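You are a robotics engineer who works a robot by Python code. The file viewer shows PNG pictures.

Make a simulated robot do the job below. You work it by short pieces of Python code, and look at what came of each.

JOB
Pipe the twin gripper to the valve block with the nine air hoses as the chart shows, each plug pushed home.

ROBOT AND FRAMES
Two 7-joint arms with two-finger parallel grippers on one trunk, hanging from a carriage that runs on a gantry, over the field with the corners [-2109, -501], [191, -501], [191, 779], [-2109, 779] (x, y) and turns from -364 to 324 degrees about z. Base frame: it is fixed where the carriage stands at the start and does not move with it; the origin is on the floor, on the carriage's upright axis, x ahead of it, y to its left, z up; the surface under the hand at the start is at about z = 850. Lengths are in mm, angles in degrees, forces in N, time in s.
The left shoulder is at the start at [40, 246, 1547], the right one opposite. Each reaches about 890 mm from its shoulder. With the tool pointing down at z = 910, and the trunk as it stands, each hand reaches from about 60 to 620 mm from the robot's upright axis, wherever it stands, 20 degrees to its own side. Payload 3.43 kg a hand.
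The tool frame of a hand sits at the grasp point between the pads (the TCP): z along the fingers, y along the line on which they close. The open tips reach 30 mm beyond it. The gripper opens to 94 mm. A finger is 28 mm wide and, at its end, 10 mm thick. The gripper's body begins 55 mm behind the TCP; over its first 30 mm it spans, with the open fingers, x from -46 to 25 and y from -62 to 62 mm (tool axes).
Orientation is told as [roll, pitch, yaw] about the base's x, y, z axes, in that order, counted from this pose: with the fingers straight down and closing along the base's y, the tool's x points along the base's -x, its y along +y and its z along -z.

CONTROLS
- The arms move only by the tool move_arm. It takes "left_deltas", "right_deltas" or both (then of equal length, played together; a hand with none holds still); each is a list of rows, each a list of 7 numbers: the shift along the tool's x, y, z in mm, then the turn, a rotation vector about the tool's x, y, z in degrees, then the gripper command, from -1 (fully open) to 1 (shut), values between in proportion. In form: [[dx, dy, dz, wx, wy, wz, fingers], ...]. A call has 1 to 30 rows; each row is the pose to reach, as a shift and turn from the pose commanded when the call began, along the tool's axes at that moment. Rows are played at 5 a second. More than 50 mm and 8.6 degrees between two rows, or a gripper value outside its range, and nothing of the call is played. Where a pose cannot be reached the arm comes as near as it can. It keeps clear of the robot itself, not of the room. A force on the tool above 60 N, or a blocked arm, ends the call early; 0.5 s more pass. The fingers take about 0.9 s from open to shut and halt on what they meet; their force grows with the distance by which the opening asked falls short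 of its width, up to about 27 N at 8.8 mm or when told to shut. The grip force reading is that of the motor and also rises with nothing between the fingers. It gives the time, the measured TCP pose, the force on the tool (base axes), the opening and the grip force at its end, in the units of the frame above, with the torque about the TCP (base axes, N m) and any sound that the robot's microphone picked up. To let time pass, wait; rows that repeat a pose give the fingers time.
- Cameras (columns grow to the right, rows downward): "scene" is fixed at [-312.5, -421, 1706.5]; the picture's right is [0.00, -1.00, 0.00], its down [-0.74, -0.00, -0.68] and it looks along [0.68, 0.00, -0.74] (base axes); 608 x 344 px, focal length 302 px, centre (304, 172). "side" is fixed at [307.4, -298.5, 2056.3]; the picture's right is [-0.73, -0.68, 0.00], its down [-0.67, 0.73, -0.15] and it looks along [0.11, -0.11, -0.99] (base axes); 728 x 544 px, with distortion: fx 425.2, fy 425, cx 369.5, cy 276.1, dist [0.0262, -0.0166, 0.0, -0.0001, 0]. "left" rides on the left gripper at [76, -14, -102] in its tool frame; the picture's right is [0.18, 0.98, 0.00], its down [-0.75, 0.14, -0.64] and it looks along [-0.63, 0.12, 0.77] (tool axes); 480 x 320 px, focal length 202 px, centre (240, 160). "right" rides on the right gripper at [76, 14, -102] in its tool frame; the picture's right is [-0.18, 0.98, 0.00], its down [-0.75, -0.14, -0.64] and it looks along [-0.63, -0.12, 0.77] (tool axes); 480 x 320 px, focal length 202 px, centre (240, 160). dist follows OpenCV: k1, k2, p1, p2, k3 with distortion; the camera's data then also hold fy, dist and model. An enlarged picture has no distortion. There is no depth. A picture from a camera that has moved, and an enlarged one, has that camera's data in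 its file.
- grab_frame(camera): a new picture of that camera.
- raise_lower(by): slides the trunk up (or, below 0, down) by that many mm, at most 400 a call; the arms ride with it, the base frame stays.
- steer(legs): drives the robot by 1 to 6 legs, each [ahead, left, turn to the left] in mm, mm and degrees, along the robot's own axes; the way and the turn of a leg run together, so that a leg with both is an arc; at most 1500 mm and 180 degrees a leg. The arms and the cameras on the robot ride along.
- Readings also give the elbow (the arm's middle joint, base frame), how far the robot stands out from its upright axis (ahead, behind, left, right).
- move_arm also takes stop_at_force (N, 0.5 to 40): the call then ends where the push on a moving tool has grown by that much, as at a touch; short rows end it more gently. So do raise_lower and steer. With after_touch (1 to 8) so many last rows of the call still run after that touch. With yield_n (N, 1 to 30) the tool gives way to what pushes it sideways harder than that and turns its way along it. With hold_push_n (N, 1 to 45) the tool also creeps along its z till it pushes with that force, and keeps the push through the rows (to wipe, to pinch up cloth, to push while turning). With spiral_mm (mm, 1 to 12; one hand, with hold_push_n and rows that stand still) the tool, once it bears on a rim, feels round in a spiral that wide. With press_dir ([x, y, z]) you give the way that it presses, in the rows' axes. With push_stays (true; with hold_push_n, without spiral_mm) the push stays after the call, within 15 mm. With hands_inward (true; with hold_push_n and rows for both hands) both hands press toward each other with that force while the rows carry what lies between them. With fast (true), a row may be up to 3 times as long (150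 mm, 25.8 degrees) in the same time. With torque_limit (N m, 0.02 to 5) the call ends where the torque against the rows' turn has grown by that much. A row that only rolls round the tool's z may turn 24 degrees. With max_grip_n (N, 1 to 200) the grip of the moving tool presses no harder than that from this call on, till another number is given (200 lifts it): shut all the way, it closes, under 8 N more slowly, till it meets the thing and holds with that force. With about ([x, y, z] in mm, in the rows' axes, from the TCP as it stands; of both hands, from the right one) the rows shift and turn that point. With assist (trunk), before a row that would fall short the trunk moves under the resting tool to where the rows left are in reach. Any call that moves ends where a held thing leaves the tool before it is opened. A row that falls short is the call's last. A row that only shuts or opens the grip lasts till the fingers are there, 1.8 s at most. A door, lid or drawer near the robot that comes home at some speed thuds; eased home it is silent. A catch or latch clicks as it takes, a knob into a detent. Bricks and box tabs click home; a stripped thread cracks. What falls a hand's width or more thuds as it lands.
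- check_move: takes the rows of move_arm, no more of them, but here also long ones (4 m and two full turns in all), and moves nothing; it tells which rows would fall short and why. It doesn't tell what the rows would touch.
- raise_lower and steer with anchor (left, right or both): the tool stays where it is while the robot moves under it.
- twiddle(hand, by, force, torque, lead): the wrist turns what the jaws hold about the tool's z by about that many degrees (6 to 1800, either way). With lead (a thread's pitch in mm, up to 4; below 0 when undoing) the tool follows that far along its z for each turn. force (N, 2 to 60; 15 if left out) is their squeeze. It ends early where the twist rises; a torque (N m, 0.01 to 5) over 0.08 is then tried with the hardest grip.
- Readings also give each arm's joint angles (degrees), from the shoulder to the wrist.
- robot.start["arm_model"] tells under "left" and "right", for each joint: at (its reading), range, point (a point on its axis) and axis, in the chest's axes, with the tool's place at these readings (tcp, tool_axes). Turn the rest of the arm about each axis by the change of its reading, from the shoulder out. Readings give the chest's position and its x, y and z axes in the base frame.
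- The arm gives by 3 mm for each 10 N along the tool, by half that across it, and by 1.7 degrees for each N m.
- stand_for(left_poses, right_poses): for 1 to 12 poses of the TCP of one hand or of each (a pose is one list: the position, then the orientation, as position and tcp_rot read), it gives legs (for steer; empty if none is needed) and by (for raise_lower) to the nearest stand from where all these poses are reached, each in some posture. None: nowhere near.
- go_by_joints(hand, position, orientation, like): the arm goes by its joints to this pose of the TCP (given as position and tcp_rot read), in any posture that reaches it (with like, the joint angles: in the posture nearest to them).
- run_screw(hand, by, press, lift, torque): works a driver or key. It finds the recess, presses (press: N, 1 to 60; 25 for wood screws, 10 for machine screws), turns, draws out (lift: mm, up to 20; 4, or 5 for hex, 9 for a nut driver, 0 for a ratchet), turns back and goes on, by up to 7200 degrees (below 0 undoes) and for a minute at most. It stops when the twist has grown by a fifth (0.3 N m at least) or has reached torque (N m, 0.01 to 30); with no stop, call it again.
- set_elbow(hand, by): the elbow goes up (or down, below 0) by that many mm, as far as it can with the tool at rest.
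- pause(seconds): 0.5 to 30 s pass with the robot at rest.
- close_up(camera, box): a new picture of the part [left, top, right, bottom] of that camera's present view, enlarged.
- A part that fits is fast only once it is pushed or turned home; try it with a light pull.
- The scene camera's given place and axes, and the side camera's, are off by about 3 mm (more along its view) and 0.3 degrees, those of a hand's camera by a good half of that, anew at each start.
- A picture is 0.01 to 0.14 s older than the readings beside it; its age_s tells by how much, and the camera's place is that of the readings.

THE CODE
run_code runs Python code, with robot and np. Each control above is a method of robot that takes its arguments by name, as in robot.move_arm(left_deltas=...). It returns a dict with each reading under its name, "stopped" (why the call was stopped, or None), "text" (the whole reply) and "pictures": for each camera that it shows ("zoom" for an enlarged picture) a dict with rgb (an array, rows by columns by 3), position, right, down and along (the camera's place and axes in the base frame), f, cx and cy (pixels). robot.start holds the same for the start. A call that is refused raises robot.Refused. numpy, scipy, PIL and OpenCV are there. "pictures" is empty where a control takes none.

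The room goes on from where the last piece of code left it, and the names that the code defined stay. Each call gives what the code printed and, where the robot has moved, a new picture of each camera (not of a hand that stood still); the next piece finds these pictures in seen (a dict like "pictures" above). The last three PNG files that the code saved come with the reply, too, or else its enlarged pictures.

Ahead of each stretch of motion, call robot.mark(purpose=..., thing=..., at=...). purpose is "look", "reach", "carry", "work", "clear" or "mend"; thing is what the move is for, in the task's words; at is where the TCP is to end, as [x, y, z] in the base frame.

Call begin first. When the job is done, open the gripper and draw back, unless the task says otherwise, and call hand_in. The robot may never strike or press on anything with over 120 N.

Request:
begin()

```text
The code runs in /workdir/runs/start0.
clock: 0.0
left_position: [315.9, -56.2, 1291.1]
left_tcp_rot: [-0.1, 0.0, 0.0]
left_contact_force: [0.5, 0.0, 0.0]
left_wrist_torque: [0.04, 0.0, 0.02]
left_opening: 93.8
left_gripper_force: 0.1
left_joint angles: [127.8, -7.6, -119.8, 116.3, -43.4, 19.8, -148.0]
left_elbow: [313.5, 175.6, 1738.9]
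right_position: [378.0, -489.8, 1280.3]
right_tcp_rot: [0.0, 0.0, 0.0]
right_contact_force: [0.4, 0.1, 0.5]
right_wrist_torque: [0.0, 0.01, 0.02]
right_opening: 93.9
right_gripper_force: 0.1
right_joint angles: [-25.4, 108.2, 12.0, 111.5, -70.5, 10.1, 119.2]
right_elbow: [115.0, -564.1, 1635.3]
trunk travel left (down, up): [-700.0, 81.0]
robot x, y, heading: [-0.3, -3.4, 0.0]
stands out: [431.0, 94.0, 311.0, 644.0]
chest position: [-0.0, -0.7, 1548.2]
chest axes: [[1.0, 0.0, 0.0], [0.0, 1.0, 0.0], [0.0, 0.0, 1.0]]
at 0 s; pictures: scene, right, left, side
```

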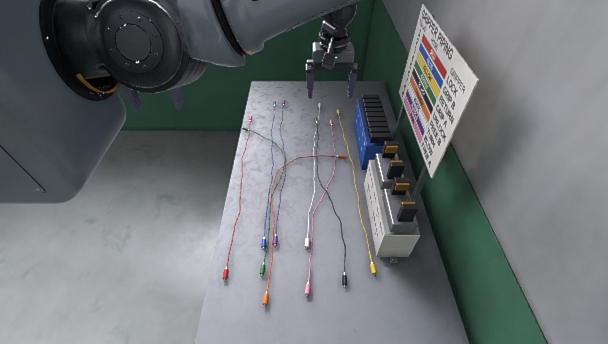

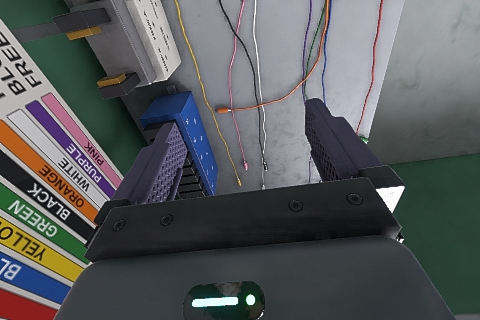

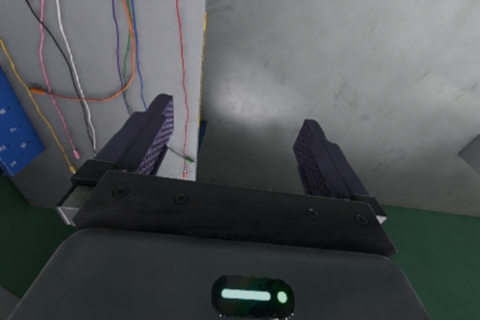

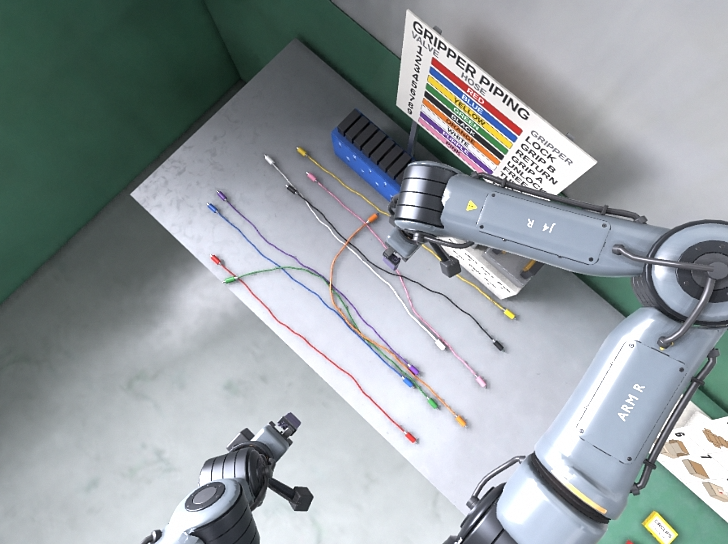

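```python
import cv2, os
from PIL import Image
print(robot.start.keys())
print(robot.start['arm_model'])
for k,v in robot.start['pictures'].items():
    print(k,{a:(b if a!='rgb' else b.shape) for a,b in v.items()})
def cu(cam,box,name=None):
    r=robot.close_up(camera=cam,box=box)
    p=r['pictures']['zoom']
    if name: Image.fromarray(p['rgb']).save(name)
    return p
z1=cu('side',[385,0,605,220],'a.png')
z2=cu('scene',[380,0,500,190],'b.png')
z3=cu('scene',[340,80,440,280],'c.png')
print({a:(b if a!='rgb' else b.shape) for a,b in z1.items()})
```

```text
dict_keys(['stopped', 'text', 'clock', 'left_position', 'left_tcp_rot', 'left_contact_force', 'left_wrist_torque', 'left_opening', 'left_gripper_force', 'left_joint angles', 'left_elbow', 'right_position', 'right_tcp_rot', 'right_contact_force', 'right_wrist_torque', 'right_opening', 'right_gripper_force', 'right_joint angles', 'right_elbow', 'trunk travel left (down, up)', 'robot x, y, heading', 'stands out', 'chest position', 'chest axes', 'pictures', 'arm_model'])
{'left': {'at': [127.76, -7.57, -119.79, 116.29, -43.38, 19.85, -147.96], 'range': [[-66.0, 170.0], [-23.0, 147.0], [-147.0, 147.0], [2.0, 144.0], [-84.0, 84.0], [-115.0, 115.0], [-172.0, 172.0]], 'point': [[40.0, 173.2, 0.0], [40.0, 246.2, 0.0], [119.7, 232.8, 61.7], [312.2, 174.6, 191.2], [293.2, -42.8, 8.3], [315.6, -56.8, -65.3], [315.6, -56.8, -120.3]], 'axis': [[0.0, -1.0, 0.0], [-0.6123, 0.0, 0.7906], [-0.7837, 0.1318, -0.607], [0.5832, 0.4925, -0.6461], [-0.7974, 0.4991, -0.3392], [0.5306, 0.8476, 0.0], [0.0002, -0.0002, 1.0]], 'slides': [False, False, False, False, False, False, False], 'tcp': [315.6, -56.8, -255.3], 'tool_axes': [[-1.0, 0.0001, 0.0002], [0.0001, 1.0, 0.0002], [-0.0002, 0.0002, -1.0]]}, 'right': {'at': [-25.39, 108.25, 12.0, 111.51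, -70.54, 10.06, 119.18], 'range': [[-66.0, 170.0], [-23.0, 147.0], [-147.0, 147.0], [2.0, 144.0], [-84.0, 84.0], [-115.0, 115.0], [-172.0, 172.0]], 'point': [[40.0, -173.2, 0.0], [40.0, -246.2, 0.0], [53.6, -342.7, 28.8], [115.8, -565.9, 88.3], [371.8, -477.1, 1.0], [378.5, -489.0, -76.0], [378.5, -489.0, -131.0]], 'axis': [[0.0, -1.0, 0.0], [-0.9034, 0.0, 0.4287], [0.1342, -0.9497, 0.2829], [0.2105, 0.3063, 0.9284], [0.48, -0.8597, 0.1748], [0.8731, 0.4875, 0.0001], [0.0002, -0.0001, -1.0]], 'slides': [False, False, False, False, False, False, False], 'tcp': [378.5, -489.0, -266.0], 'tool_axes': [[-1.0, 0.0001, -0.0002], [0.0001, 1.0, -0.0001], [0.0002, -0.0001, -1.0]]}}
scene {'position': array([-312.5, -421. , 1706.5]), 'right': array([ 0.0041, -1.    ,  0.    ]), 'down': array([-0.7373, -0.003 , -0.6755]), 'along': array([ 0.6755,  0.0028, -0.7373]), 'f': 302.4, 'cx': 304.0, 'cy': 172.0, 'age_s': 0.083, 'rgb': (344, 608, 3)}
right {'position': array([ 302.3, -474. , 1384.4]), 'right': array([ 0.1843,  0.9829, -0.    ]), 'down': array([ 0.7546, -0.1415,  0.6407]), 'along': array([ 0.6298, -0.1181, -0.7678]), 'f': 201.8, 'cx': 240.0, 'cy': 160.0, 'age_s': 0.053, 'rgb': (320, 480, 3)}
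left {'position': array([ 239.2,  -71.7, 1394.3]), 'right': array([-1.851e-01,  9.827e-01,  7.000e-04]), 'down': array([0.7522, 0.1412, 0.6436]), 'along': array([ 0.6324,  0.1196, -0.7654]), 'f': 201.8, 'cx': 240.0, 'cy': 160.0, 'age_s': 0.025, 'rgb': (320, 480, 3)}
side {'position': array([ 307.4, -298.5, 2056.3]), 'right': array([-0.7341, -0.679 ,  0.    ]), 'down': array([-0.6708,  0.7253, -0.1548]), 'along': array([ 0.1051, -0.1136, -0.9879]), 'f': 425.2, 'cx': 369.5, 'cy': 276.1, 'fy': 425.0, 'dist': array([ 0.0262, -0.0166,  0.    , -0.0001,  0.    ]), 'model': 'radial', 'age_s': 0.094, 'rgb': (544, 728, 3)}
{'position': array([ 307.4, -298.5, 2056.3]), 'right': array([-0.7341, -0.679 ,  0.    ]), 'down': array([-0.6708,  0.7253, -0.1548]), 'along': array([ 0.1051, -0.1136, -0.9879]), 'f': 1057.4, 'cx': 53.7, 'cy': 681.4, 'age_s': 0.094, 'rgb': (543, 728, 3)}
at 0 s; pictures: a.png, b.png, c.png
```

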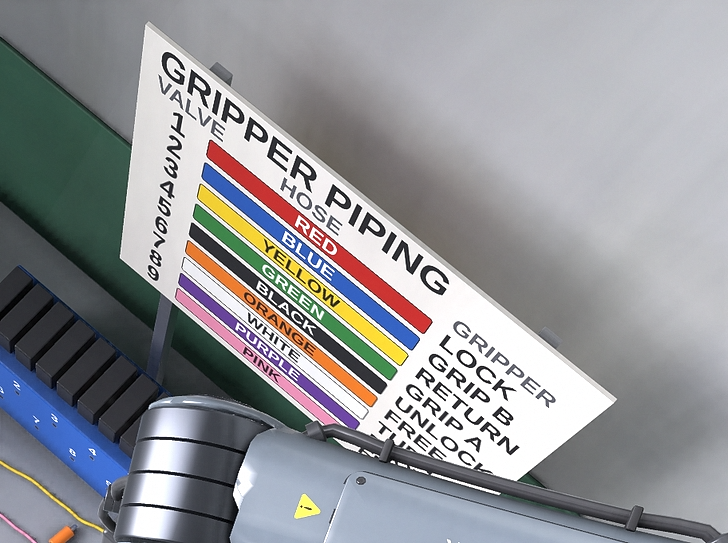

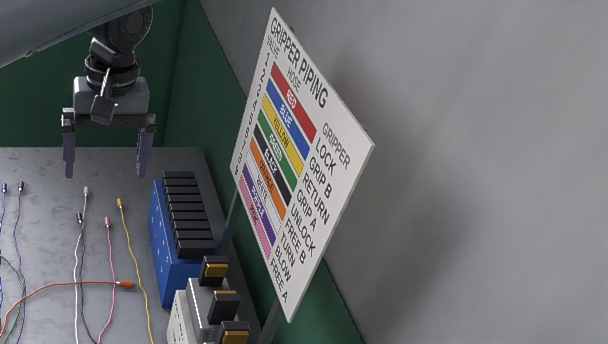

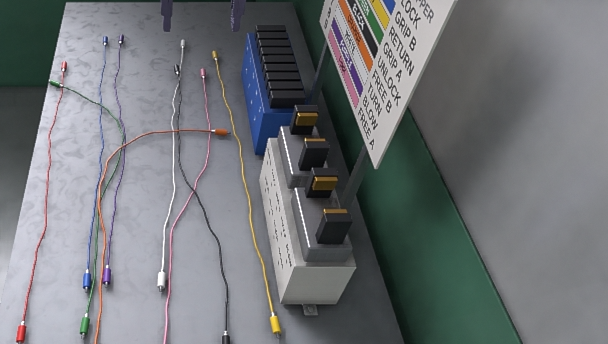

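```python
z1=cu('scene',[400,80,480,180],'a.png')
z2=cu('side',[325,105,425,205],'b.png')
z3=cu('side',[430,220,560,320],'c.png')
```

```text
at 0 s; pictures: a.png, b.png, c.png
```

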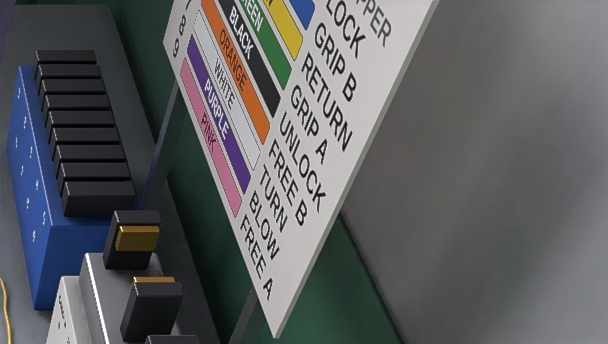

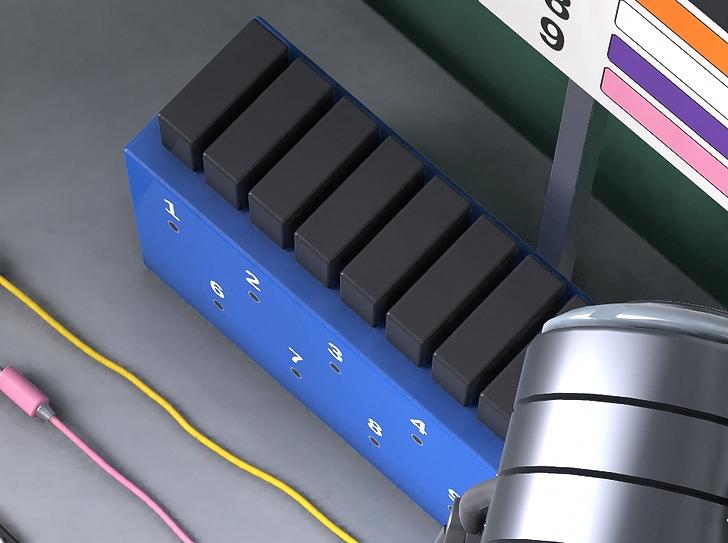

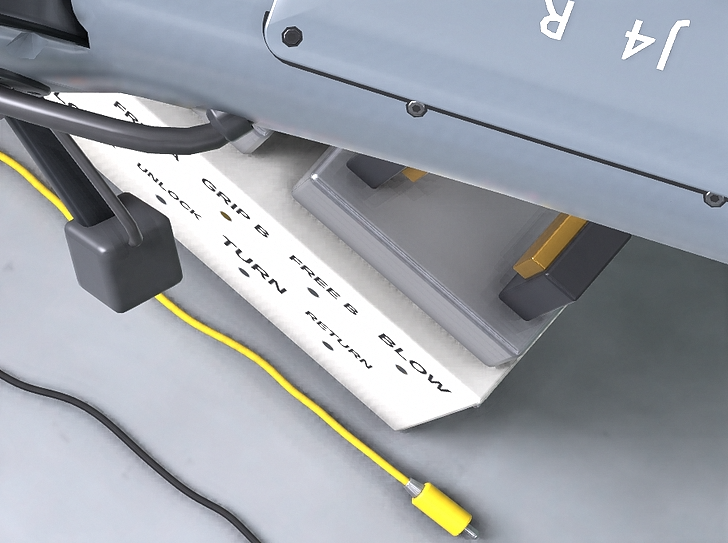

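```python
z1=cu('side',[380,290,530,450],'a.png')
z2=cu('side',[195,135,345,295],'b.png')
z3=cu('right',[100,0,260,200],'c.png')
```

```text
at 0 s; pictures: a.png, b.png, c.png
```

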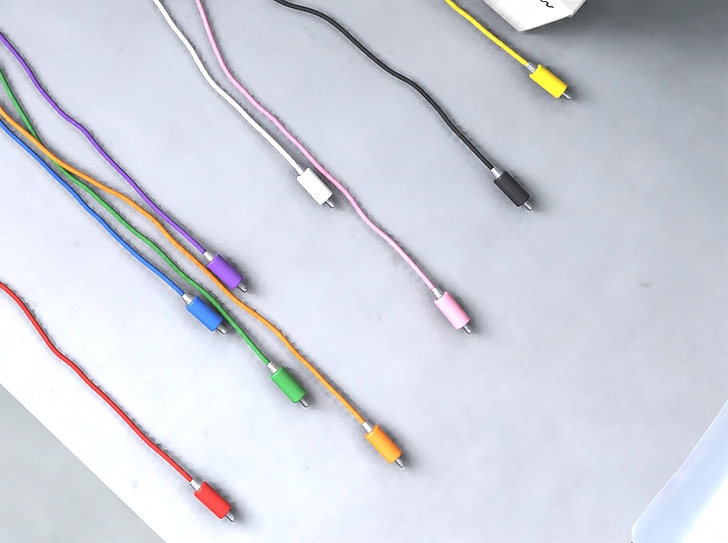

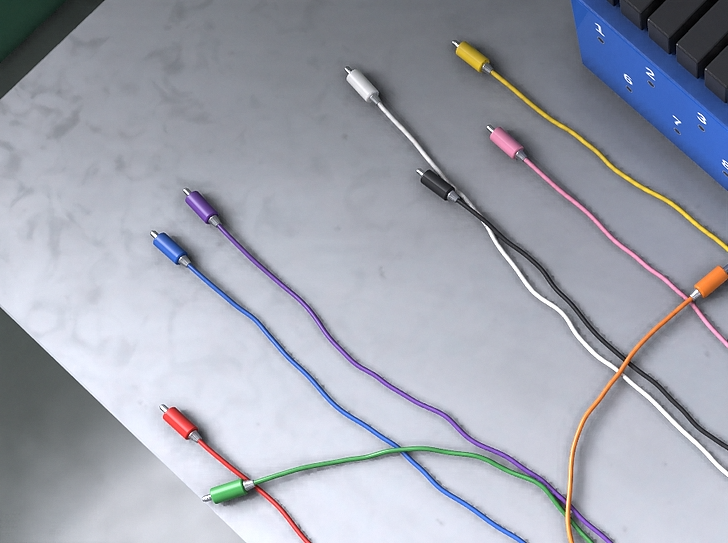

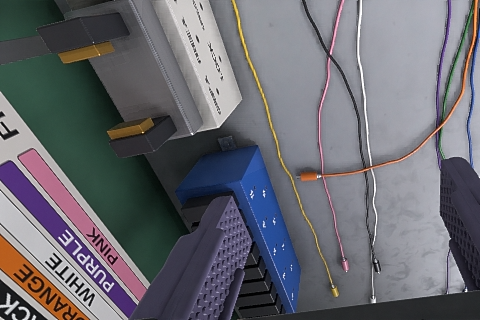

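```python
from scipy.spatial.transform import Rotation as Rot
def ray(p,u,v):
    x=(u-p['cx'])/p['f']; y=(v-p['cy'])/p.get('fy',p['f'])
    if 'dist' in p and p['dist'] is not None:
        K=np.array([[p['f'],0,p['cx']],[0,p.get('fy',p['f']),p['cy']],[0,0,1]])
        x,y=cv2.undistortPoints(np.array([[[u,v]]],float),K,np.array(p['dist'],float))[0,0]
    d=np.array(p['along'])+x*np.array(p['right'])+y*np.array(p['down'])
    return np.array(p['position'],float),d/np.linalg.norm(d)
def proj(p,X):
    X=np.asarray(X,float)-p['position']
    z=X@p['along']; x=X@p['right']/z; y=X@p['down']/z
    if 'dist' in p and p['dist'] is not None:
        k1,k2,p1,p2,k3=p['dist']; r2=x*x+y*y; s=1+k1*r2+k2*r2**2+k3*r2**3
        x,y=x*s+2*p1*x*y+p2*(r2+2*x*x), y*s+p1*(r2+2*y*y)+2*p2*x*y
    return np.stack([p['cx']+p['f']*x,p['cy']+p.get('fy',p['f'])*y],-1)
def onplane(p,u,v,P0,n):
    o,d=ray(p,u,v); n=np.array(n,float); t=((np.array(P0)-o)@n)/(d@n); return o+t*d
def onz(p,u,v,z): return onplane(p,u,v,[0,0,z],[0,0,1])
def tri(rs):
    A=np.zeros((3,3));b=np.zeros(3)
    for o,d in rs:
        M=np.eye(3)-np.outer(d,d);A+=M;b+=M@o
    X=np.linalg.solve(A,b)
    return X,[round(float(np.linalg.norm(np.cross(X-o,d))),1) for o,d in rs]
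np.set_printoptions(precision=1,suppress=True)
S0=robot.start['pictures']
sc,sd=S0['scene'],S0['side']
for n,a,b in [('redN',(226,274),(410,437)),('yelN',(373.5,268),(510,314)),('blkN',(344.5,280),(498,344.5)),('orN',(266,298),(462,421)),('redF',(250.5,119),(216,260)),('yelF',(338.5,112),(301,151)),('orF',(342,156.5),(372.5,218))]:
    print(n,*tri([ray(sc,*a),ray(sd,*b)]))
# tiles of side camera at 6x
def tiles(cam,x0,y0,x1,y1,w,h):
    out=[]
    for x in np.arange(x0,x1,w*0.85):
        for y in np.arange(y0,y1,h*0.85):
            W,H=(728,544) if cam=='side' else ((608,344) if cam=='scene' else (480,320))
            xx=min(x,W-w);yy=min(y,H-h)
            out.append(cu(cam,[float(xx),float(yy),float(xx+w),float(yy+h)]))
    return out
def rectify(ps,O,ex,ey,W,H,s):
    ii,jj=np.meshgrid(np.arange(W),np.arange(H))
    X=np.array(O,float)+ii[...,None]*np.array(ex,float)/s+jj[...,None]*np.array(ey,float)/s
    img=np.zeros((H,W,3),np.uint8); best=np.full((H,W),-1e9)
    for p in ps:
        uv=proj(p,X).astype(np.float32); h,w=p['rgb'].shape[:2]
        m=np.minimum(np.minimum(uv[...,0],w-1-uv[...,0]),np.minimum(uv[...,1],h-1-uv[...,1]))
        m=np.where(((X-p['position'])@p['along'])>0,m,-1)
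        r=cv2.remap(np.ascontiguousarray(p['rgb']),uv[...,0]-0.5,uv[...,1]-0.5,cv2.INTER_LINEAR)
        k=(m>0)&(m>best); img[k]=r[k]; best[k]=m[k]
    return img
T0=tiles('side',190,90,540,450,160,120)
print(len(T0))
def topview(ps,z=857,x0=-0,x1=950,y0=-800,y1=-130,s=1.6,grid=True):
    W=int((x1-x0)*s);H=int((y1-y0)*s)
    img=rectify(ps,[x0,y1,z],[1,0,0],[0,-1,0],W,H,s)
    if grid:
        for x in range(int(np.ceil(x0/50)*50),int(x1),50):
            cv2.line(img,(int((x-x0)*s),0),(int((x-x0)*s),12),(255,0,0),1);cv2.putText(img,str(x),(int((x-x0)*s)-12,24),0,0.4,(255,0,0),1)
        for y in range(int(np.ceil(y0/50)*50),int(y1),50):
            cv2.line(img,(0,int((y1-y)*s)),(12,int((y1-y)*s)),(255,0,0),1);cv2.putText(img,str(y),(14,int((y1-y)*s)+4),0,0.4,(255,0,0),1)
    return img
Image.fromarray(topview(T0)).save('a.png')
```

```text
redN [  59.6 -191.5  862. ] [2.2, 2.2]
yelN [  75.2 -620.9  872.4] [0.1, 0.1]
blkN [  43.6 -535.7  862.6] [0.7, 0.7]
orN [ -12.4 -316.   874.7] [1.2, 1.2]
redF [ 788.8 -173.3  858.6] [0.8, 0.8]
yelF [ 840.4 -575.3  860.4] [0.9, 0.9]
orF [ 543.9 -567.6  863.3] [0.7, 0.7]
12
at 0 s; pictures: a.png
```

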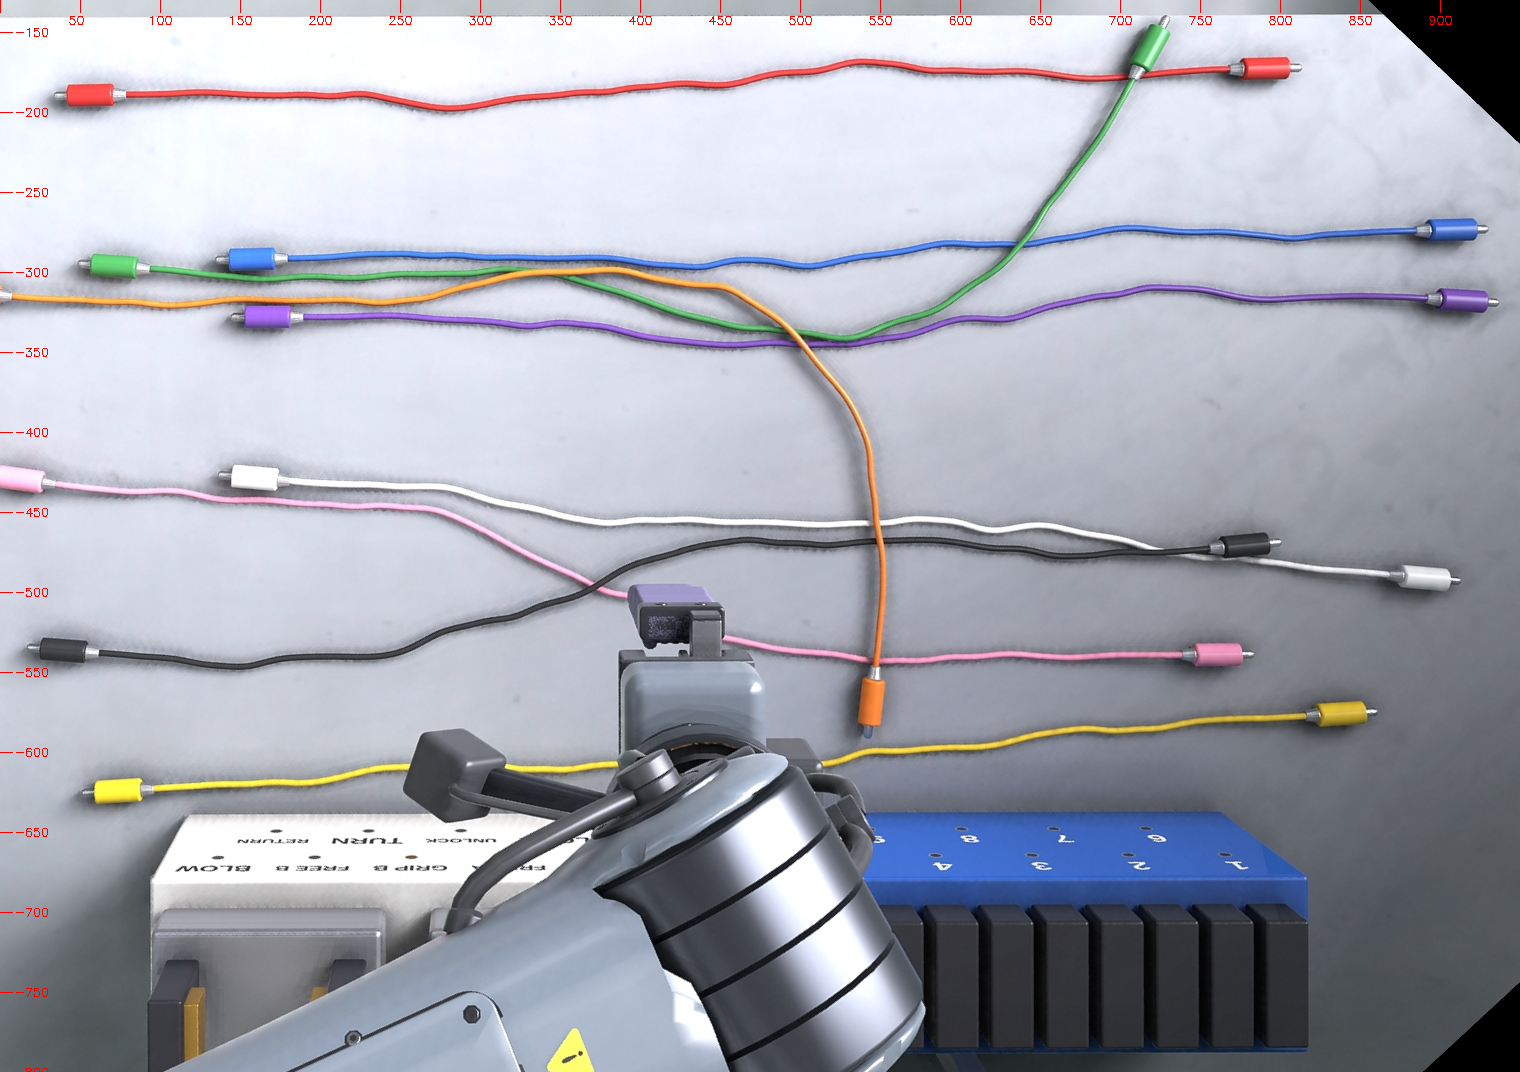

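```python
TS=tiles('scene',345,90,430,270,104,60)
TR=tiles('right',130,0,240,200,80,54)
def faceview(ps,y=-639,x0=850,x1=80,z0=1000,z1=840,s=2):
    W=int((x0-x1)*s);H=int((z0-z1)*s)
    img=rectify(ps,[x0,y,z0],[-1,0,0],[0,0,-1],W,H,s)
    for x in range(int(np.ceil(x1/50)*50),int(x0),50):
        cv2.line(img,(int((x0-x)*s),0),(int((x0-x)*s),10),(255,0,0),1);cv2.putText(img,str(x),(int((x0-x)*s)-12,22),0,0.4,(255,0,0),1)
    for z in range(int(np.ceil(z1/20)*20),int(z0),20):
        cv2.line(img,(0,int((z0-z)*s)),(12,int((z0-z)*s)),(255,0,0),1);cv2.putText(img,str(z),(14,int((z0-z)*s)+4),0,0.4,(255,0,0),1)
    return img
Image.fromarray(np.vstack([faceview(T0),faceview(TS),faceview(TR)])).save('a.png')
zc=cu('scene',[385,0,490,185])
TC=tiles('scene',390,0,480,180,104,60)
Image.fromarray(rectify(TC,[900,-800,1450],[-1,0,0],[0,0,-1],1200,750,1.5)).save('b.png')
```

```text
at 0 s; pictures: a.png, b.png
```

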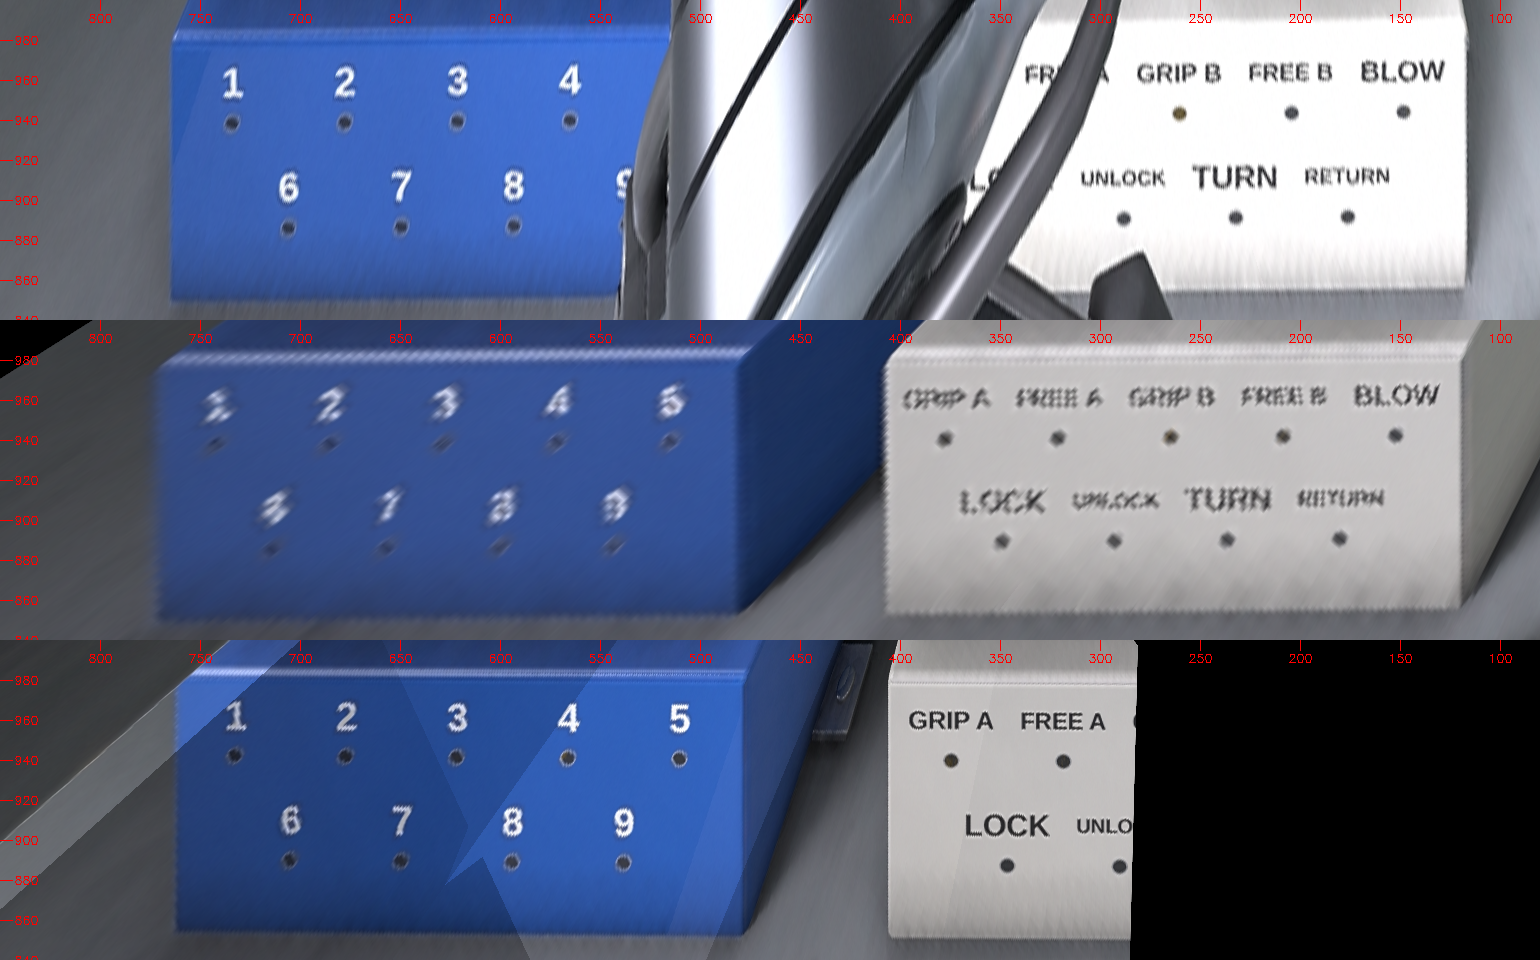

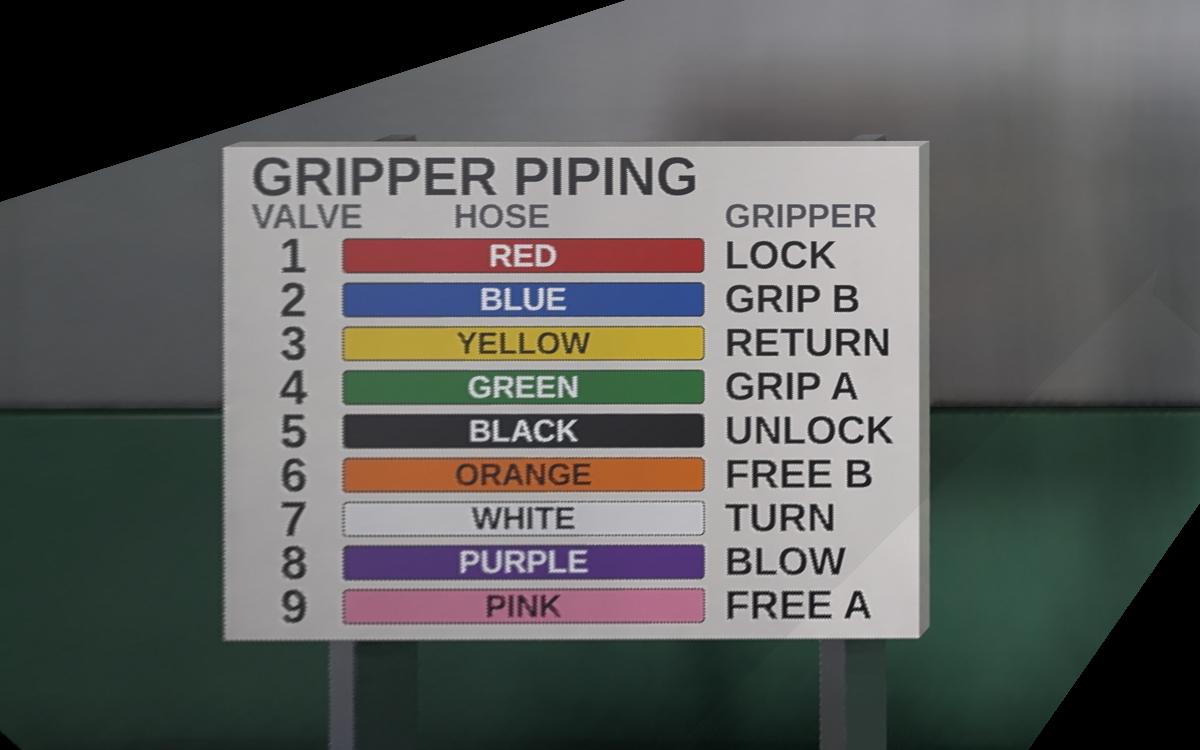

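```python
R0=np.diag([-1.,1,-1])
def Rof(rpy): return Rot.from_euler('xyz',rpy,degrees=True).as_matrix()@R0
def rpyof(R): return Rot.from_matrix(R@R0.T).as_euler('xyz',degrees=True)
st=robot.start
PL=np.array(st['left_position']);RL=Rof(st['left_tcp_rot'])
TL=[cu('left',[270,100,400,220]),cu('left',[70,80,200,200])]
def fingerview(ps,P,R,y,s=6):
    img=rectify(ps,P+R@np.array([-40,y,-60]),R[:,0],R[:,2],80*s,100*s,s)
    for x in range(-30,40,10): cv2.line(img,((x+40)*s,0),((x+40)*s,100*s),(255,255,0) if x else (255,0,0),1)
    for z in range(-50,40,10): cv2.line(img,(0,(z+60)*s),(80*s,(z+60)*s),(255,255,0) if z else (255,0,0),1)
    return img
Image.fromarray(np.hstack([fingerview(TL,PL,RL,47),fingerview(TL,PL,RL,-47)])).save('a.png')
Image.fromarray(np.hstack([TL[1]['rgb'],TL[0]['rgb']])).save('b.png')
z=cu('scene',[290,20,380,110],'c.png')
```

```text
at 0 s; pictures: a.png, b.png, c.png
```

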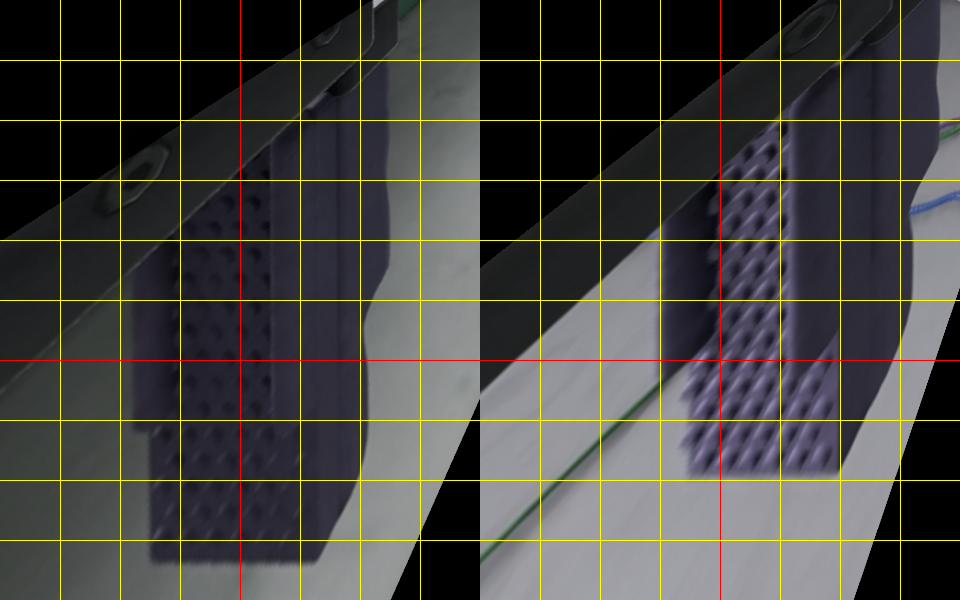

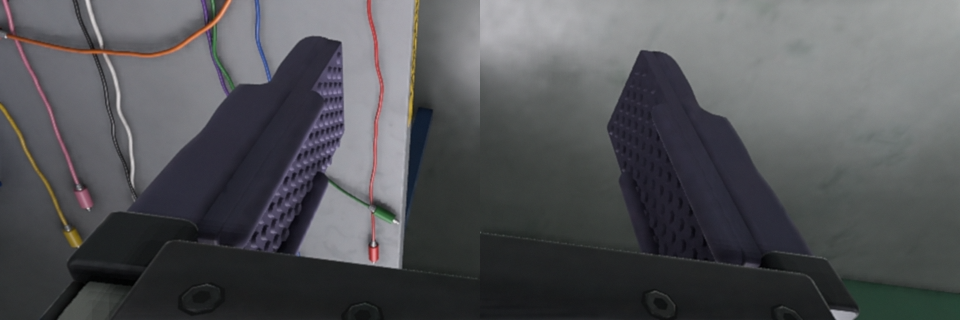

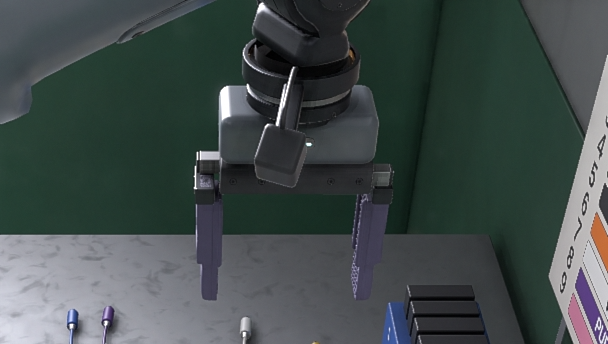

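```python
AM=robot.start['arm_model']
def rotm(a,t):
    a=np.array(a)/np.linalg.norm(a);K=np.array([[0,-a[2],a[1]],[a[2],0,-a[0]],[-a[1],a[0],0]])
    return np.eye(3)+np.sin(t)*K+(1-np.cos(t))*K@K
def fk(h,q,full=False):
    m=AM[h];R=np.eye(3);t=np.zeros(3);pts=[];axs=[]
    for i in range(7):
        p=np.array(m['point'][i]);a=np.array(m['axis'][i])
        pts.append(R@p+t);axs.append(R@a)
        Ri=rotm(a,np.radians(q[i]-m['at'][i]))
        t=R@(p-Ri@p)+t;R=R@Ri
    P=R@np.array(m['tcp'])+t;Rt=R@np.array(m['tool_axes']).T
    return (P,Rt,np.array(pts),np.array(axs)) if full else (P,Rt)
def ik(h,P,R,q0,it=60,center=0.3):
    rg=np.array(AM[h]['range']);q=np.array(q0,float);mid=rg.mean(1);half=(rg[:,1]-rg[:,0])/2
    for k in range(it):
        p,r,pts,axs=fk(h,q,True)
        e=np.r_[(P-p)/300,Rot.from_matrix(R@r.T).as_rotvec()]
        J=np.vstack([np.cross(axs,p-pts).T/300,axs.T])
        Jp=J.T@np.linalg.inv(J@J.T+1e-3*np.eye(6))
        g=-((q-mid)/half)**3*center*(1 if k<it-10 else 0)
        dq=Jp@e+(np.eye(7)-np.linalg.pinv(J)@J)@g
        dq=np.degrees(dq);dq*=min(1,20/max(1e-9,np.abs(dq).max()))
        q=np.clip(q+dq,rg[:,0],rg[:,1])
    p,r=fk(h,q)
    err=np.linalg.norm(P-p)+np.degrees(Rot.from_matrix(R@r.T).magnitude())*3
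    return q,err,np.minimum(q-rg[:,0],rg[:,1]-q).min()
def tochest(P,R,stand):
    x,y,hd,cz=stand;Rc=rotm([0,0,1],np.radians(hd))
    return Rc.T@(np.array(P)-[x,y,cz]),Rc.T@R
far={'red':(791,-173,0),'blue':(908,-273,0),'purple':(914,-318,-2),'green':(721,-158,62),'black':(778,-470,3),'white':(892,-491,-6),'pink':(762,-539,0),'yellow':(839,-576,2),'orange':(544,-569,-94)}
near={'red':(56,-189,180),'blue':(157,-291,182),'purple':(167,-328,181),'green':(71,-296,177),'black':(40,-537,178),'white':(159,-428,176),'pink':(13,-429,174),'yellow':(74,-624,183),'orange':(-15,-314,177)}
for k in ('left','right'):
    print(k,np.array(AM[k]['point'])[1],fk(k,AM[k]['at'])[0])
import time
t=time.time()
def evalstand(stand,h,poses,q0):
    out=[]
    for (x,y,z,ph) in poses:
        P,R=tochest([x,y,z],Rof([0,-20,ph]),stand)
        out.append(ik(h,P,R,q0,40))
    return out
posL=[(914,-318,885,0),(892,-491,885,0),(762,-539,885,0),(721,-158,885,62),(734,-600,965,-90),(706,-600,912,-90),(538,-600,912,-90),(510,-600,965,-90)]
posR=[(56,-189,885,180),(167,-328,885,180),(-15,-314,885,180),(74,-624,885,180),(374,-600,965,-90),(346,-600,912,-90),(178,-600,912,-90),(150,-600,965,-90)]
for stand in [(191,-50,-90,1400),(191,-50,-60,1400),(191,-150,-60,1450),(191,-100,-75,1400)]:
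    print(stand)
    for h,ps,q0 in (('left',posL,[20,60,0,90,0,0,0]),('right',posR,[20,60,0,90,0,0,0])):
        for p,(q,e,m) in zip(ps,evalstand(stand,h,ps,q0)):
            print(' ',h,p,q.round(0),round(e,1),round(m))
print(time.time()-t)
z=cu('side',[220,390,340,520],'a.png')
z=cu('side',[370,190,480,290],'b.png')
```

```text
left [ 40.  246.2   0. ] [ 315.6  -56.8 -255.3]
right [  40.  -246.2    0. ] [ 378.5 -489.  -266. ]
(191, -50, -90, 1400)
  left (914, -318, 885, 0) [  4.  14.  52.  78.  25. -74.  12.] 0.0 37
  left (892, -491, 885, 0) [ 26.  22.  32.  49.  33. -67.  20.] 0.0 45
  left (762, -539, 885, 0) [ 21.  16.  13.  61.  43. -76.  30.] 0.0 39
  left (721, -158, 885, 62) [ -28.   89.  -32.  110.  -53.  -22. -101.] 0.0 31
  left (734, -600, 965, -90) [ 32.  54. -25.  64. -64. -27.  70.] 0.0 20
  left (706, -600, 912, -90) [ 24.  43. -10.  61. -60. -38.  57.] 0.0 24
  left (538, -600, 912, -90) [ 14.  16.   7.  81. -54. -69.  46.] 0.0 30
  left (510, -600, 965, -90) [ 14.   1.  18.  93. -40. -86.  23.] 0.0 24
  right (56, -189, 885, 180) [-43. -23. -29. 117.  84. -32.  13.] 41.6 0
  right (167, -328, 885, 180) [-12. -23. -24.  86.  84. -30.  12.] 200.8 0
  right (-15, -314, 885, 180) [-16. -23.  -7. 110.  84. -37.  -9.] 120.2 0
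  right (74, -624, 885, 180) [ 39. -12. -35.  37.  49. -85.  75.] 0.0 11
  right (374, -600, 965, -90) [ 39. -23. -48.  46.   2. -76.  50.] 14.9 0
  right (346, -600, 912, -90) [ 37. -21. -48.  43.   3. -70.  49.] 0.0 2
  right (178, -600, 912, -90) [ 20.  -3. -36.  76.  12. -78.  24.] 0.0 20
  right (150, -600, 965, -90) [ 20.  -1. -34.  86.  14. -86.  19.] 0.0 22
(191, -50, -60, 1400)
  left (914, -318, 885, 0) [ 30.  11.   9.  53.  25. -68.  23.] 0.0 34
  left (892, -491, 885, 0) [ 62.   7. -18.   2.   0. -53.  64.] 47.7 0
  left (762, -539, 885, 0) [ 52.   1. -25.  22.   0. -66.  76.] 24.2 20
  left (721, -158, 885, 62) [ 31. -23.  54.  90.  84. -30. -10.] 59.1 0
  left (734, -600, 965, -90) [ 59.  -2.   8.  19.  -7. -60. -27.] 0.0 17
  left (706, -600, 912, -90) [ 61.  -4.  10.   6.  -0. -50. -33.] 7.8 4
  left (538, -600, 912, -90) [ 44.  -2. -31.  43. -38. -56.  35.] 0.0 21
  left (510, -600, 965, -90) [ 42.  -4. -27.  54. -45. -66.  41.] 0.0 19
  right (56, -189, 885, 180) [-53. -23. -21. 124.  84. -39.  35.] 36.8 0
  right (167, -328, 885, 180) [-13. -23.  -6. 108.  84. -26.  10.] 272.5 0
  right (-15, -314, 885, 180) [-26. -23.  11. 125.  84. -47.   0.] 136.6 0
  right (74, -624, 885, 180) [ 42. -23.  59.  73.  80. -22.  -3.] 22.8 0
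  right (374, -600, 965, -90) [ 25.   5. -38.  82.  31. -91.  34.] 0.0 24
  right (346, -600, 912, -90) [ 19.   4. -34.  80.  33. -83.  30.] 0.0 27
  right (178, -600, 912, -90) [ -1.  11. -13. 102.  28. -83.  16.] 0.0 32
  right (150, -600, 965, -90) [ -3.  15. -11. 111.  29. -91.  15.] 0.0 24
(191, -150, -60, 1450)
  left (914, -318, 885, 0) [ 16.  13.  19.  63.  15. -66.  25.] 0.0 36
  left (892, -491, 885, 0) [ 51.  12. -12.  10.   0. -49.  60.] 1.5 8
  left (762, -539, 885, 0) [ 34.   2. -13.  41.  24. -65.  48.] 0.0 25
  left (721, -158, 885, 62) [ 17. -22.  52.  92.  77. -43.  -5.] 0.0 1
  left (734, -600, 965, -90) [ 44.  18. -24.  45. -55. -46.  34.] 0.0 29
  left (706, -600, 912, -90) [ 41.  14. -26.  41. -46. -43.  28.] 0.0 37
  left (538, -600, 912, -90) [ 27.   9. -33.  66. -42. -57.  42.] 0.0 32
  left (510, -600, 965, -90) [ 23.   4. -24.  77. -48. -70.  41.] 0.0 27
  right (56, -189, 885, 180) [-57.  -9. -37. 110.  83. -43.  71.] 0.0 1
  right (167, -328, 885, 180) [-32. -23. -20. 101.  84. -37.  40.] 101.7 0
  right (-15, -314, 885, 180) [-50.  -8. -16. 118.  79. -56.  53.] 0.0 5
  right (74, -624, 885, 180) [ 16. -23.  31.  83.  84. -40.   9.] 35.8 0
  right (374, -600, 965, -90) [ 19.   8. -54.  88.  43. -90.  39.] 0.0 25
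  right (346, -600, 912, -90) [ 12.   6. -47.  84.  43. -80.  34.] 0.0 29
  right (178, -600, 912, -90) [-12.  17. -26. 107.  35. -76.  25.] 0.0 37
  right (150, -600, 965, -90) [-14.  23. -25. 118.  37. -84.  25.] 0.0 26
(191, -100, -75, 1400)
  left (914, -318, 885, 0) [  9.  13.  34.  77.  26. -74.  14.] 0.0 36
  left (892, -491, 885, 0) [ 33.  16.  15.  46.  31. -66.  24.] 0.0 39
  left (762, -539, 885, 0) [ 27.  10.  -3.  58.  39. -76.  35.] 0.0 33
  left (721, -158, 885, 62) [ 51. -21. 102. 108.  62. -26. -31.] 0.0 2
  left (734, -600, 965, -90) [ 42.  37. -27.  59. -67. -37.  60.] 0.0 17
  left (706, -600, 912, -90) [ 34.  30. -17.  57. -59. -45.  47.] 0.0 25
  left (538, -600, 912, -90) [ 20.  12.  -9.  78. -51. -68.  44.] 0.0 33
  left (510, -600, 965, -90) [ 16.  -2.   2.  89. -41. -85.  25.] 0.0 21
  right (56, -189, 885, 180) [-56. -23. -30. 122.  84. -34.  33.] 0.1 0
  right (167, -328, 885, 180) [-23. -23. -22. 102.  84. -28.  16.] 191.4 0
  right (-15, -314, 885, 180) [-33. -23.  -5. 123.  84. -43.   3.] 82.0 0
  right (74, -624, 885, 180) [ 31. -23.  24.  65.  84. -35.   8.] 74.7 0
  right (374, -600, 965, -90) [ 28.  -7. -51.  75.  29. -89.  37.] 0.0 16
  right (346, -600, 912, -90) [ 23.  -5. -48.  73.  31. -82.  33.] 0.0 18
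  right (178, -600, 912, -90) [  6.  10. -33.  98.  29. -83.  20.] 0.0 32
  right (150, -600, 965, -90) [  6.  14. -31. 108.  25. -92.  22.] 0.0 23
2.542266368865967
at 0 s; pictures: a.png, b.png
```

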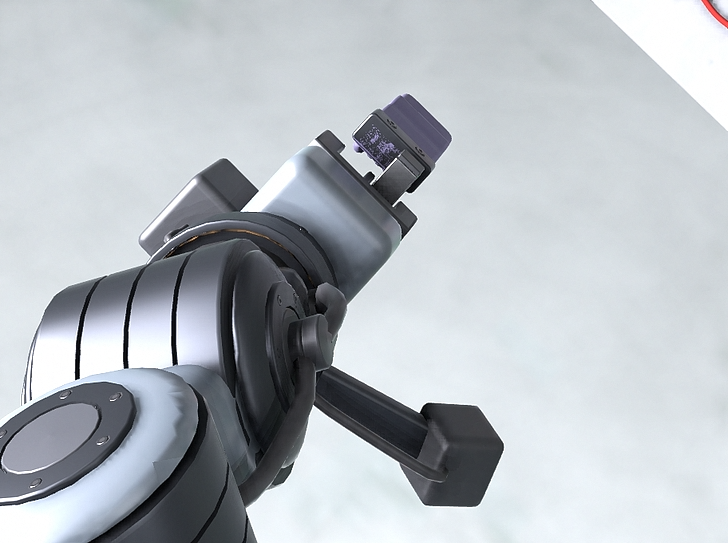

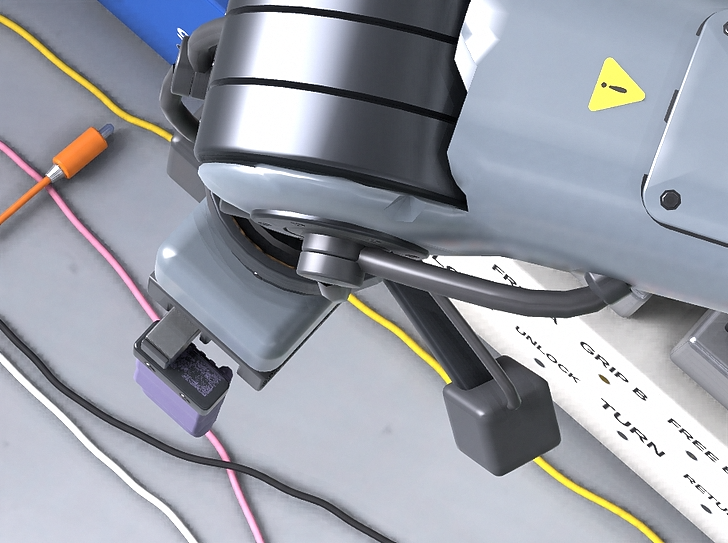

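```python
rng=np.random.default_rng(0)
def multi(h,P,R,n=10):
    rg=np.array(AM[h]['range']);sols=[]
    for i in range(n):
        q0=rg[:,0]+(rg[:,1]-rg[:,0])*rng.uniform(0.15,0.85,7)
        q,e,m=ik(h,P,R,q0,50)
        if e<1 and not any(np.abs(q-s[0]).max()<25 for s in sols): sols.append((q,m))
    return sorted(sols,key=lambda s:-s[1])
for stand in [(191,-50,-90,1400),(191,50,-90,1400),(191,-100,-90,1550)]:
    print(stand)
    for p in posR:
        P,R=tochest(p[:3],Rof([0,-20,p[3]]),stand)
        s=multi('right',P,R,12)
        print(' ',p,[(q.round(0).astype(int).tolist(),round(m)) for q,m in s[:3]])
```

```text
(191, -50, -90, 1400)
  (56, -189, 885, 180) [([10, 36, -90, 122, 30, -109, 148], 6), ([67, -2, -134, 117, -80, -28, -50], 4)]
  (167, -328, 885, 180) [([72, -9, -123, 90, -80, -14, -75], 4), ([17, 12, -76, 97, 34, -114, 129], 1)]
  (-15, -314, 885, 180) [([-3, 34, -53, 117, 24, -105, 122], 10)]
  (74, -624, 885, 180) [([37, -7, -37, 45, 33, -90, 90], 16), ([47, -21, -12, 19, 65, -64, 54], 2)]
  (374, -600, 965, -90) [([44, -22, -50, 43, -21, -74, 74], 1)]
  (346, -600, 912, -90) [([37, -21, -49, 43, -1, -70, 53], 2)]
  (178, -600, 912, -90) [([25, 2, -38, 75, -19, -77, 56], 25), ([20, -4, -36, 76, 13, -78, 24], 19)]
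  (150, -600, 965, -90) [([22, 1, -29, 85, -26, -86, 55], 24), ([20, -3, -35, 85, 31, -86, 5], 20), ([42, 9, -47, 75, -75, -67, 117], 9)]
(191, 50, -90, 1400)
  (56, -189, 885, 180) [([73, 6, -128, 109, -78, -24, -70], 6), ([9, 30, -74, 114, 34, -110, 128], 5)]
  (167, -328, 885, 180) [([21, 4, -65, 83, 34, -110, 116], 5), ([72, -7, -119, 72, -80, -12, -95], 4)]
  (-15, -314, 885, 180) [([5, 25, -46, 103, 27, -105, 107], 10)]
  (74, -624, 885, 180) []
  (374, -600, 965, -90) []
  (346, -600, 912, -90) []
  (178, -600, 912, -90) [([47, -4, -43, 41, -32, -60, 69], 19), ([39, -8, -31, 46, -8, -66, 39], 15), ([37, -16, -20, 44, 20, -64, 6], 7)]
  (150, -600, 965, -90) [([44, 0, -34, 54, -41, -70, 71], 23), ([34, -13, -22, 58, 25, -75, 0], 10)]
(191, -100, -90, 1550)
  (56, -189, 885, 180) [([-6, 23, -84, 90, 57, -83, 119], 27), ([9, 23, -82, 88, -67, -81, -124], 17), ([-30, 1, -46, 86, 74, -54, 68], 10)]
  (167, -328, 885, 180) [([3, 0, -71, 67, 53, -85, 108], 23), ([31, -2, -93, 58, -76, -58, -114], 8), ([-10, -23, -35, 58, 76, -48, 60], 0)]
  (-15, -314, 885, 180) [([-15, 13, -45, 87, 62, -73, 79], 22), ([-21, -3, -26, 85, 68, -58, 53], 16)]
  (74, -624, 885, 180) []
  (374, -600, 965, -90) []
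  (346, -600, 912, -90) []
  (178, -600, 912, -90) [([28, 4, -61, 54, -16, -54, 73], 27), ([20, -1, -46, 55, 2, -56, 45], 22)]
  (150, -600, 965, -90) [([24, 11, -53, 71, -22, -63, 73], 34), ([11, -2, -35, 72, 15, -65, 21], 21)]
at 0 s; pictures: none, as the robot has not moved
```

```python
from multiprocessing import cpu_count
print(cpu_count())
# chart corners
for n,a,b in [('TL',(423,3.5),(408,9)),('TR',(478.5,79),(598,161)),('BL',(399,93),(397,104))]:
    print(n,*tri([ray(sc,*a),ray(sd,*b)]))
def score(stand,h,poses,seed):
    ms=[]
    for (x,y,z,ph) in poses:
        P,R=tochest([x,y,z],Rof([0,-20,ph]),stand)
        q,e,m=ik(h,P,R,seed,30)
        ms.append(m if e<1.5 else -e)
    return np.array(ms)
t=time.time();res=[]
seedR=[0,15,-55,85,35,-75,60];seedL=[15,20,10,70,0,-65,30]
for x in (191,120):
  for y in (-120,-200,-280):
    for hd in (-105,-90,-75):
      for cz in (1450,1520,1590):
        s=(x,y,hd,cz)
        a=score(s,'left',posL[:3]+posL[4:],seedL);b=score(s,'right',posR,seedR)
        res.append((min(a.min(),b.min()),s,a,b))
res.sort(key=lambda r:-r[0])
for r in res[:10]: print(round(r[0]),r[1],r[2].round(0),r[3].round(0))
print(time.time()-t)
```

```text
2
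TL [ 650.2 -766.7 1387.9] [1.6, 1.6]
TR [ 233.  -769.  1388.4] [2.5, 2.5]
BL [ 651.6 -767.7 1085.5] [2.5, 2.5]
17 (191, -280, -75, 1590) [43. 25. 35. 40. 45. 45. 45.] [23. 18. 27. 25. 17. 17. 40. 47.]
15 (191, -200, -75, 1520) [40. 39. 35. 34. 43. 42. 38.] [15. 19. 18. 29. 19. 21. 41. 40.]
9 (120, -280, -75, 1520) [45. 31. 38. 26. 36. 45. 36.] [11. 19. 19. 24.  9. 11. 37. 33.]
8 (191, -200, -90, 1520) [36. 43. 34. 26. 39. 44. 40.] [22. 19. 24. 21.  8.  9. 33. 37.]
7 (191, -120, -75, 1450) [41. 39. 35. 35. 40. 35. 27.] [11.  7. 21. 19. 18. 20. 37. 31.]
6 (191, -280, -90, 1590) [42. 39. 32. 36. 44. 45. 41.] [21. 18. 30. 19.  7.  6. 33. 41.]
6 (191, -280, -90, 1520) [34. 38. 30. 22. 35. 39. 32.] [15. 18.  6. 28. 12. 14. 39. 39.]
5 (191, -200, -90, 1450) [32. 40. 35. 21. 23. 37. 17.] [ 5.  7. 20. 17. 10. 13. 35. 30.]
4 (191, -120, -90, 1450) [36. 45. 38. 31. 33. 36. 24.] [13.  7. 18. 20.  4.  7. 28. 29.]
3 (191, -280, -105, 1520) [32. 34. 22. 22. 32. 26. 23.] [ 8. 19.  5. 19.  3.  4. 30. 36.]
16.800320625305176
at 0 s; pictures: none, as the robot has not moved
```

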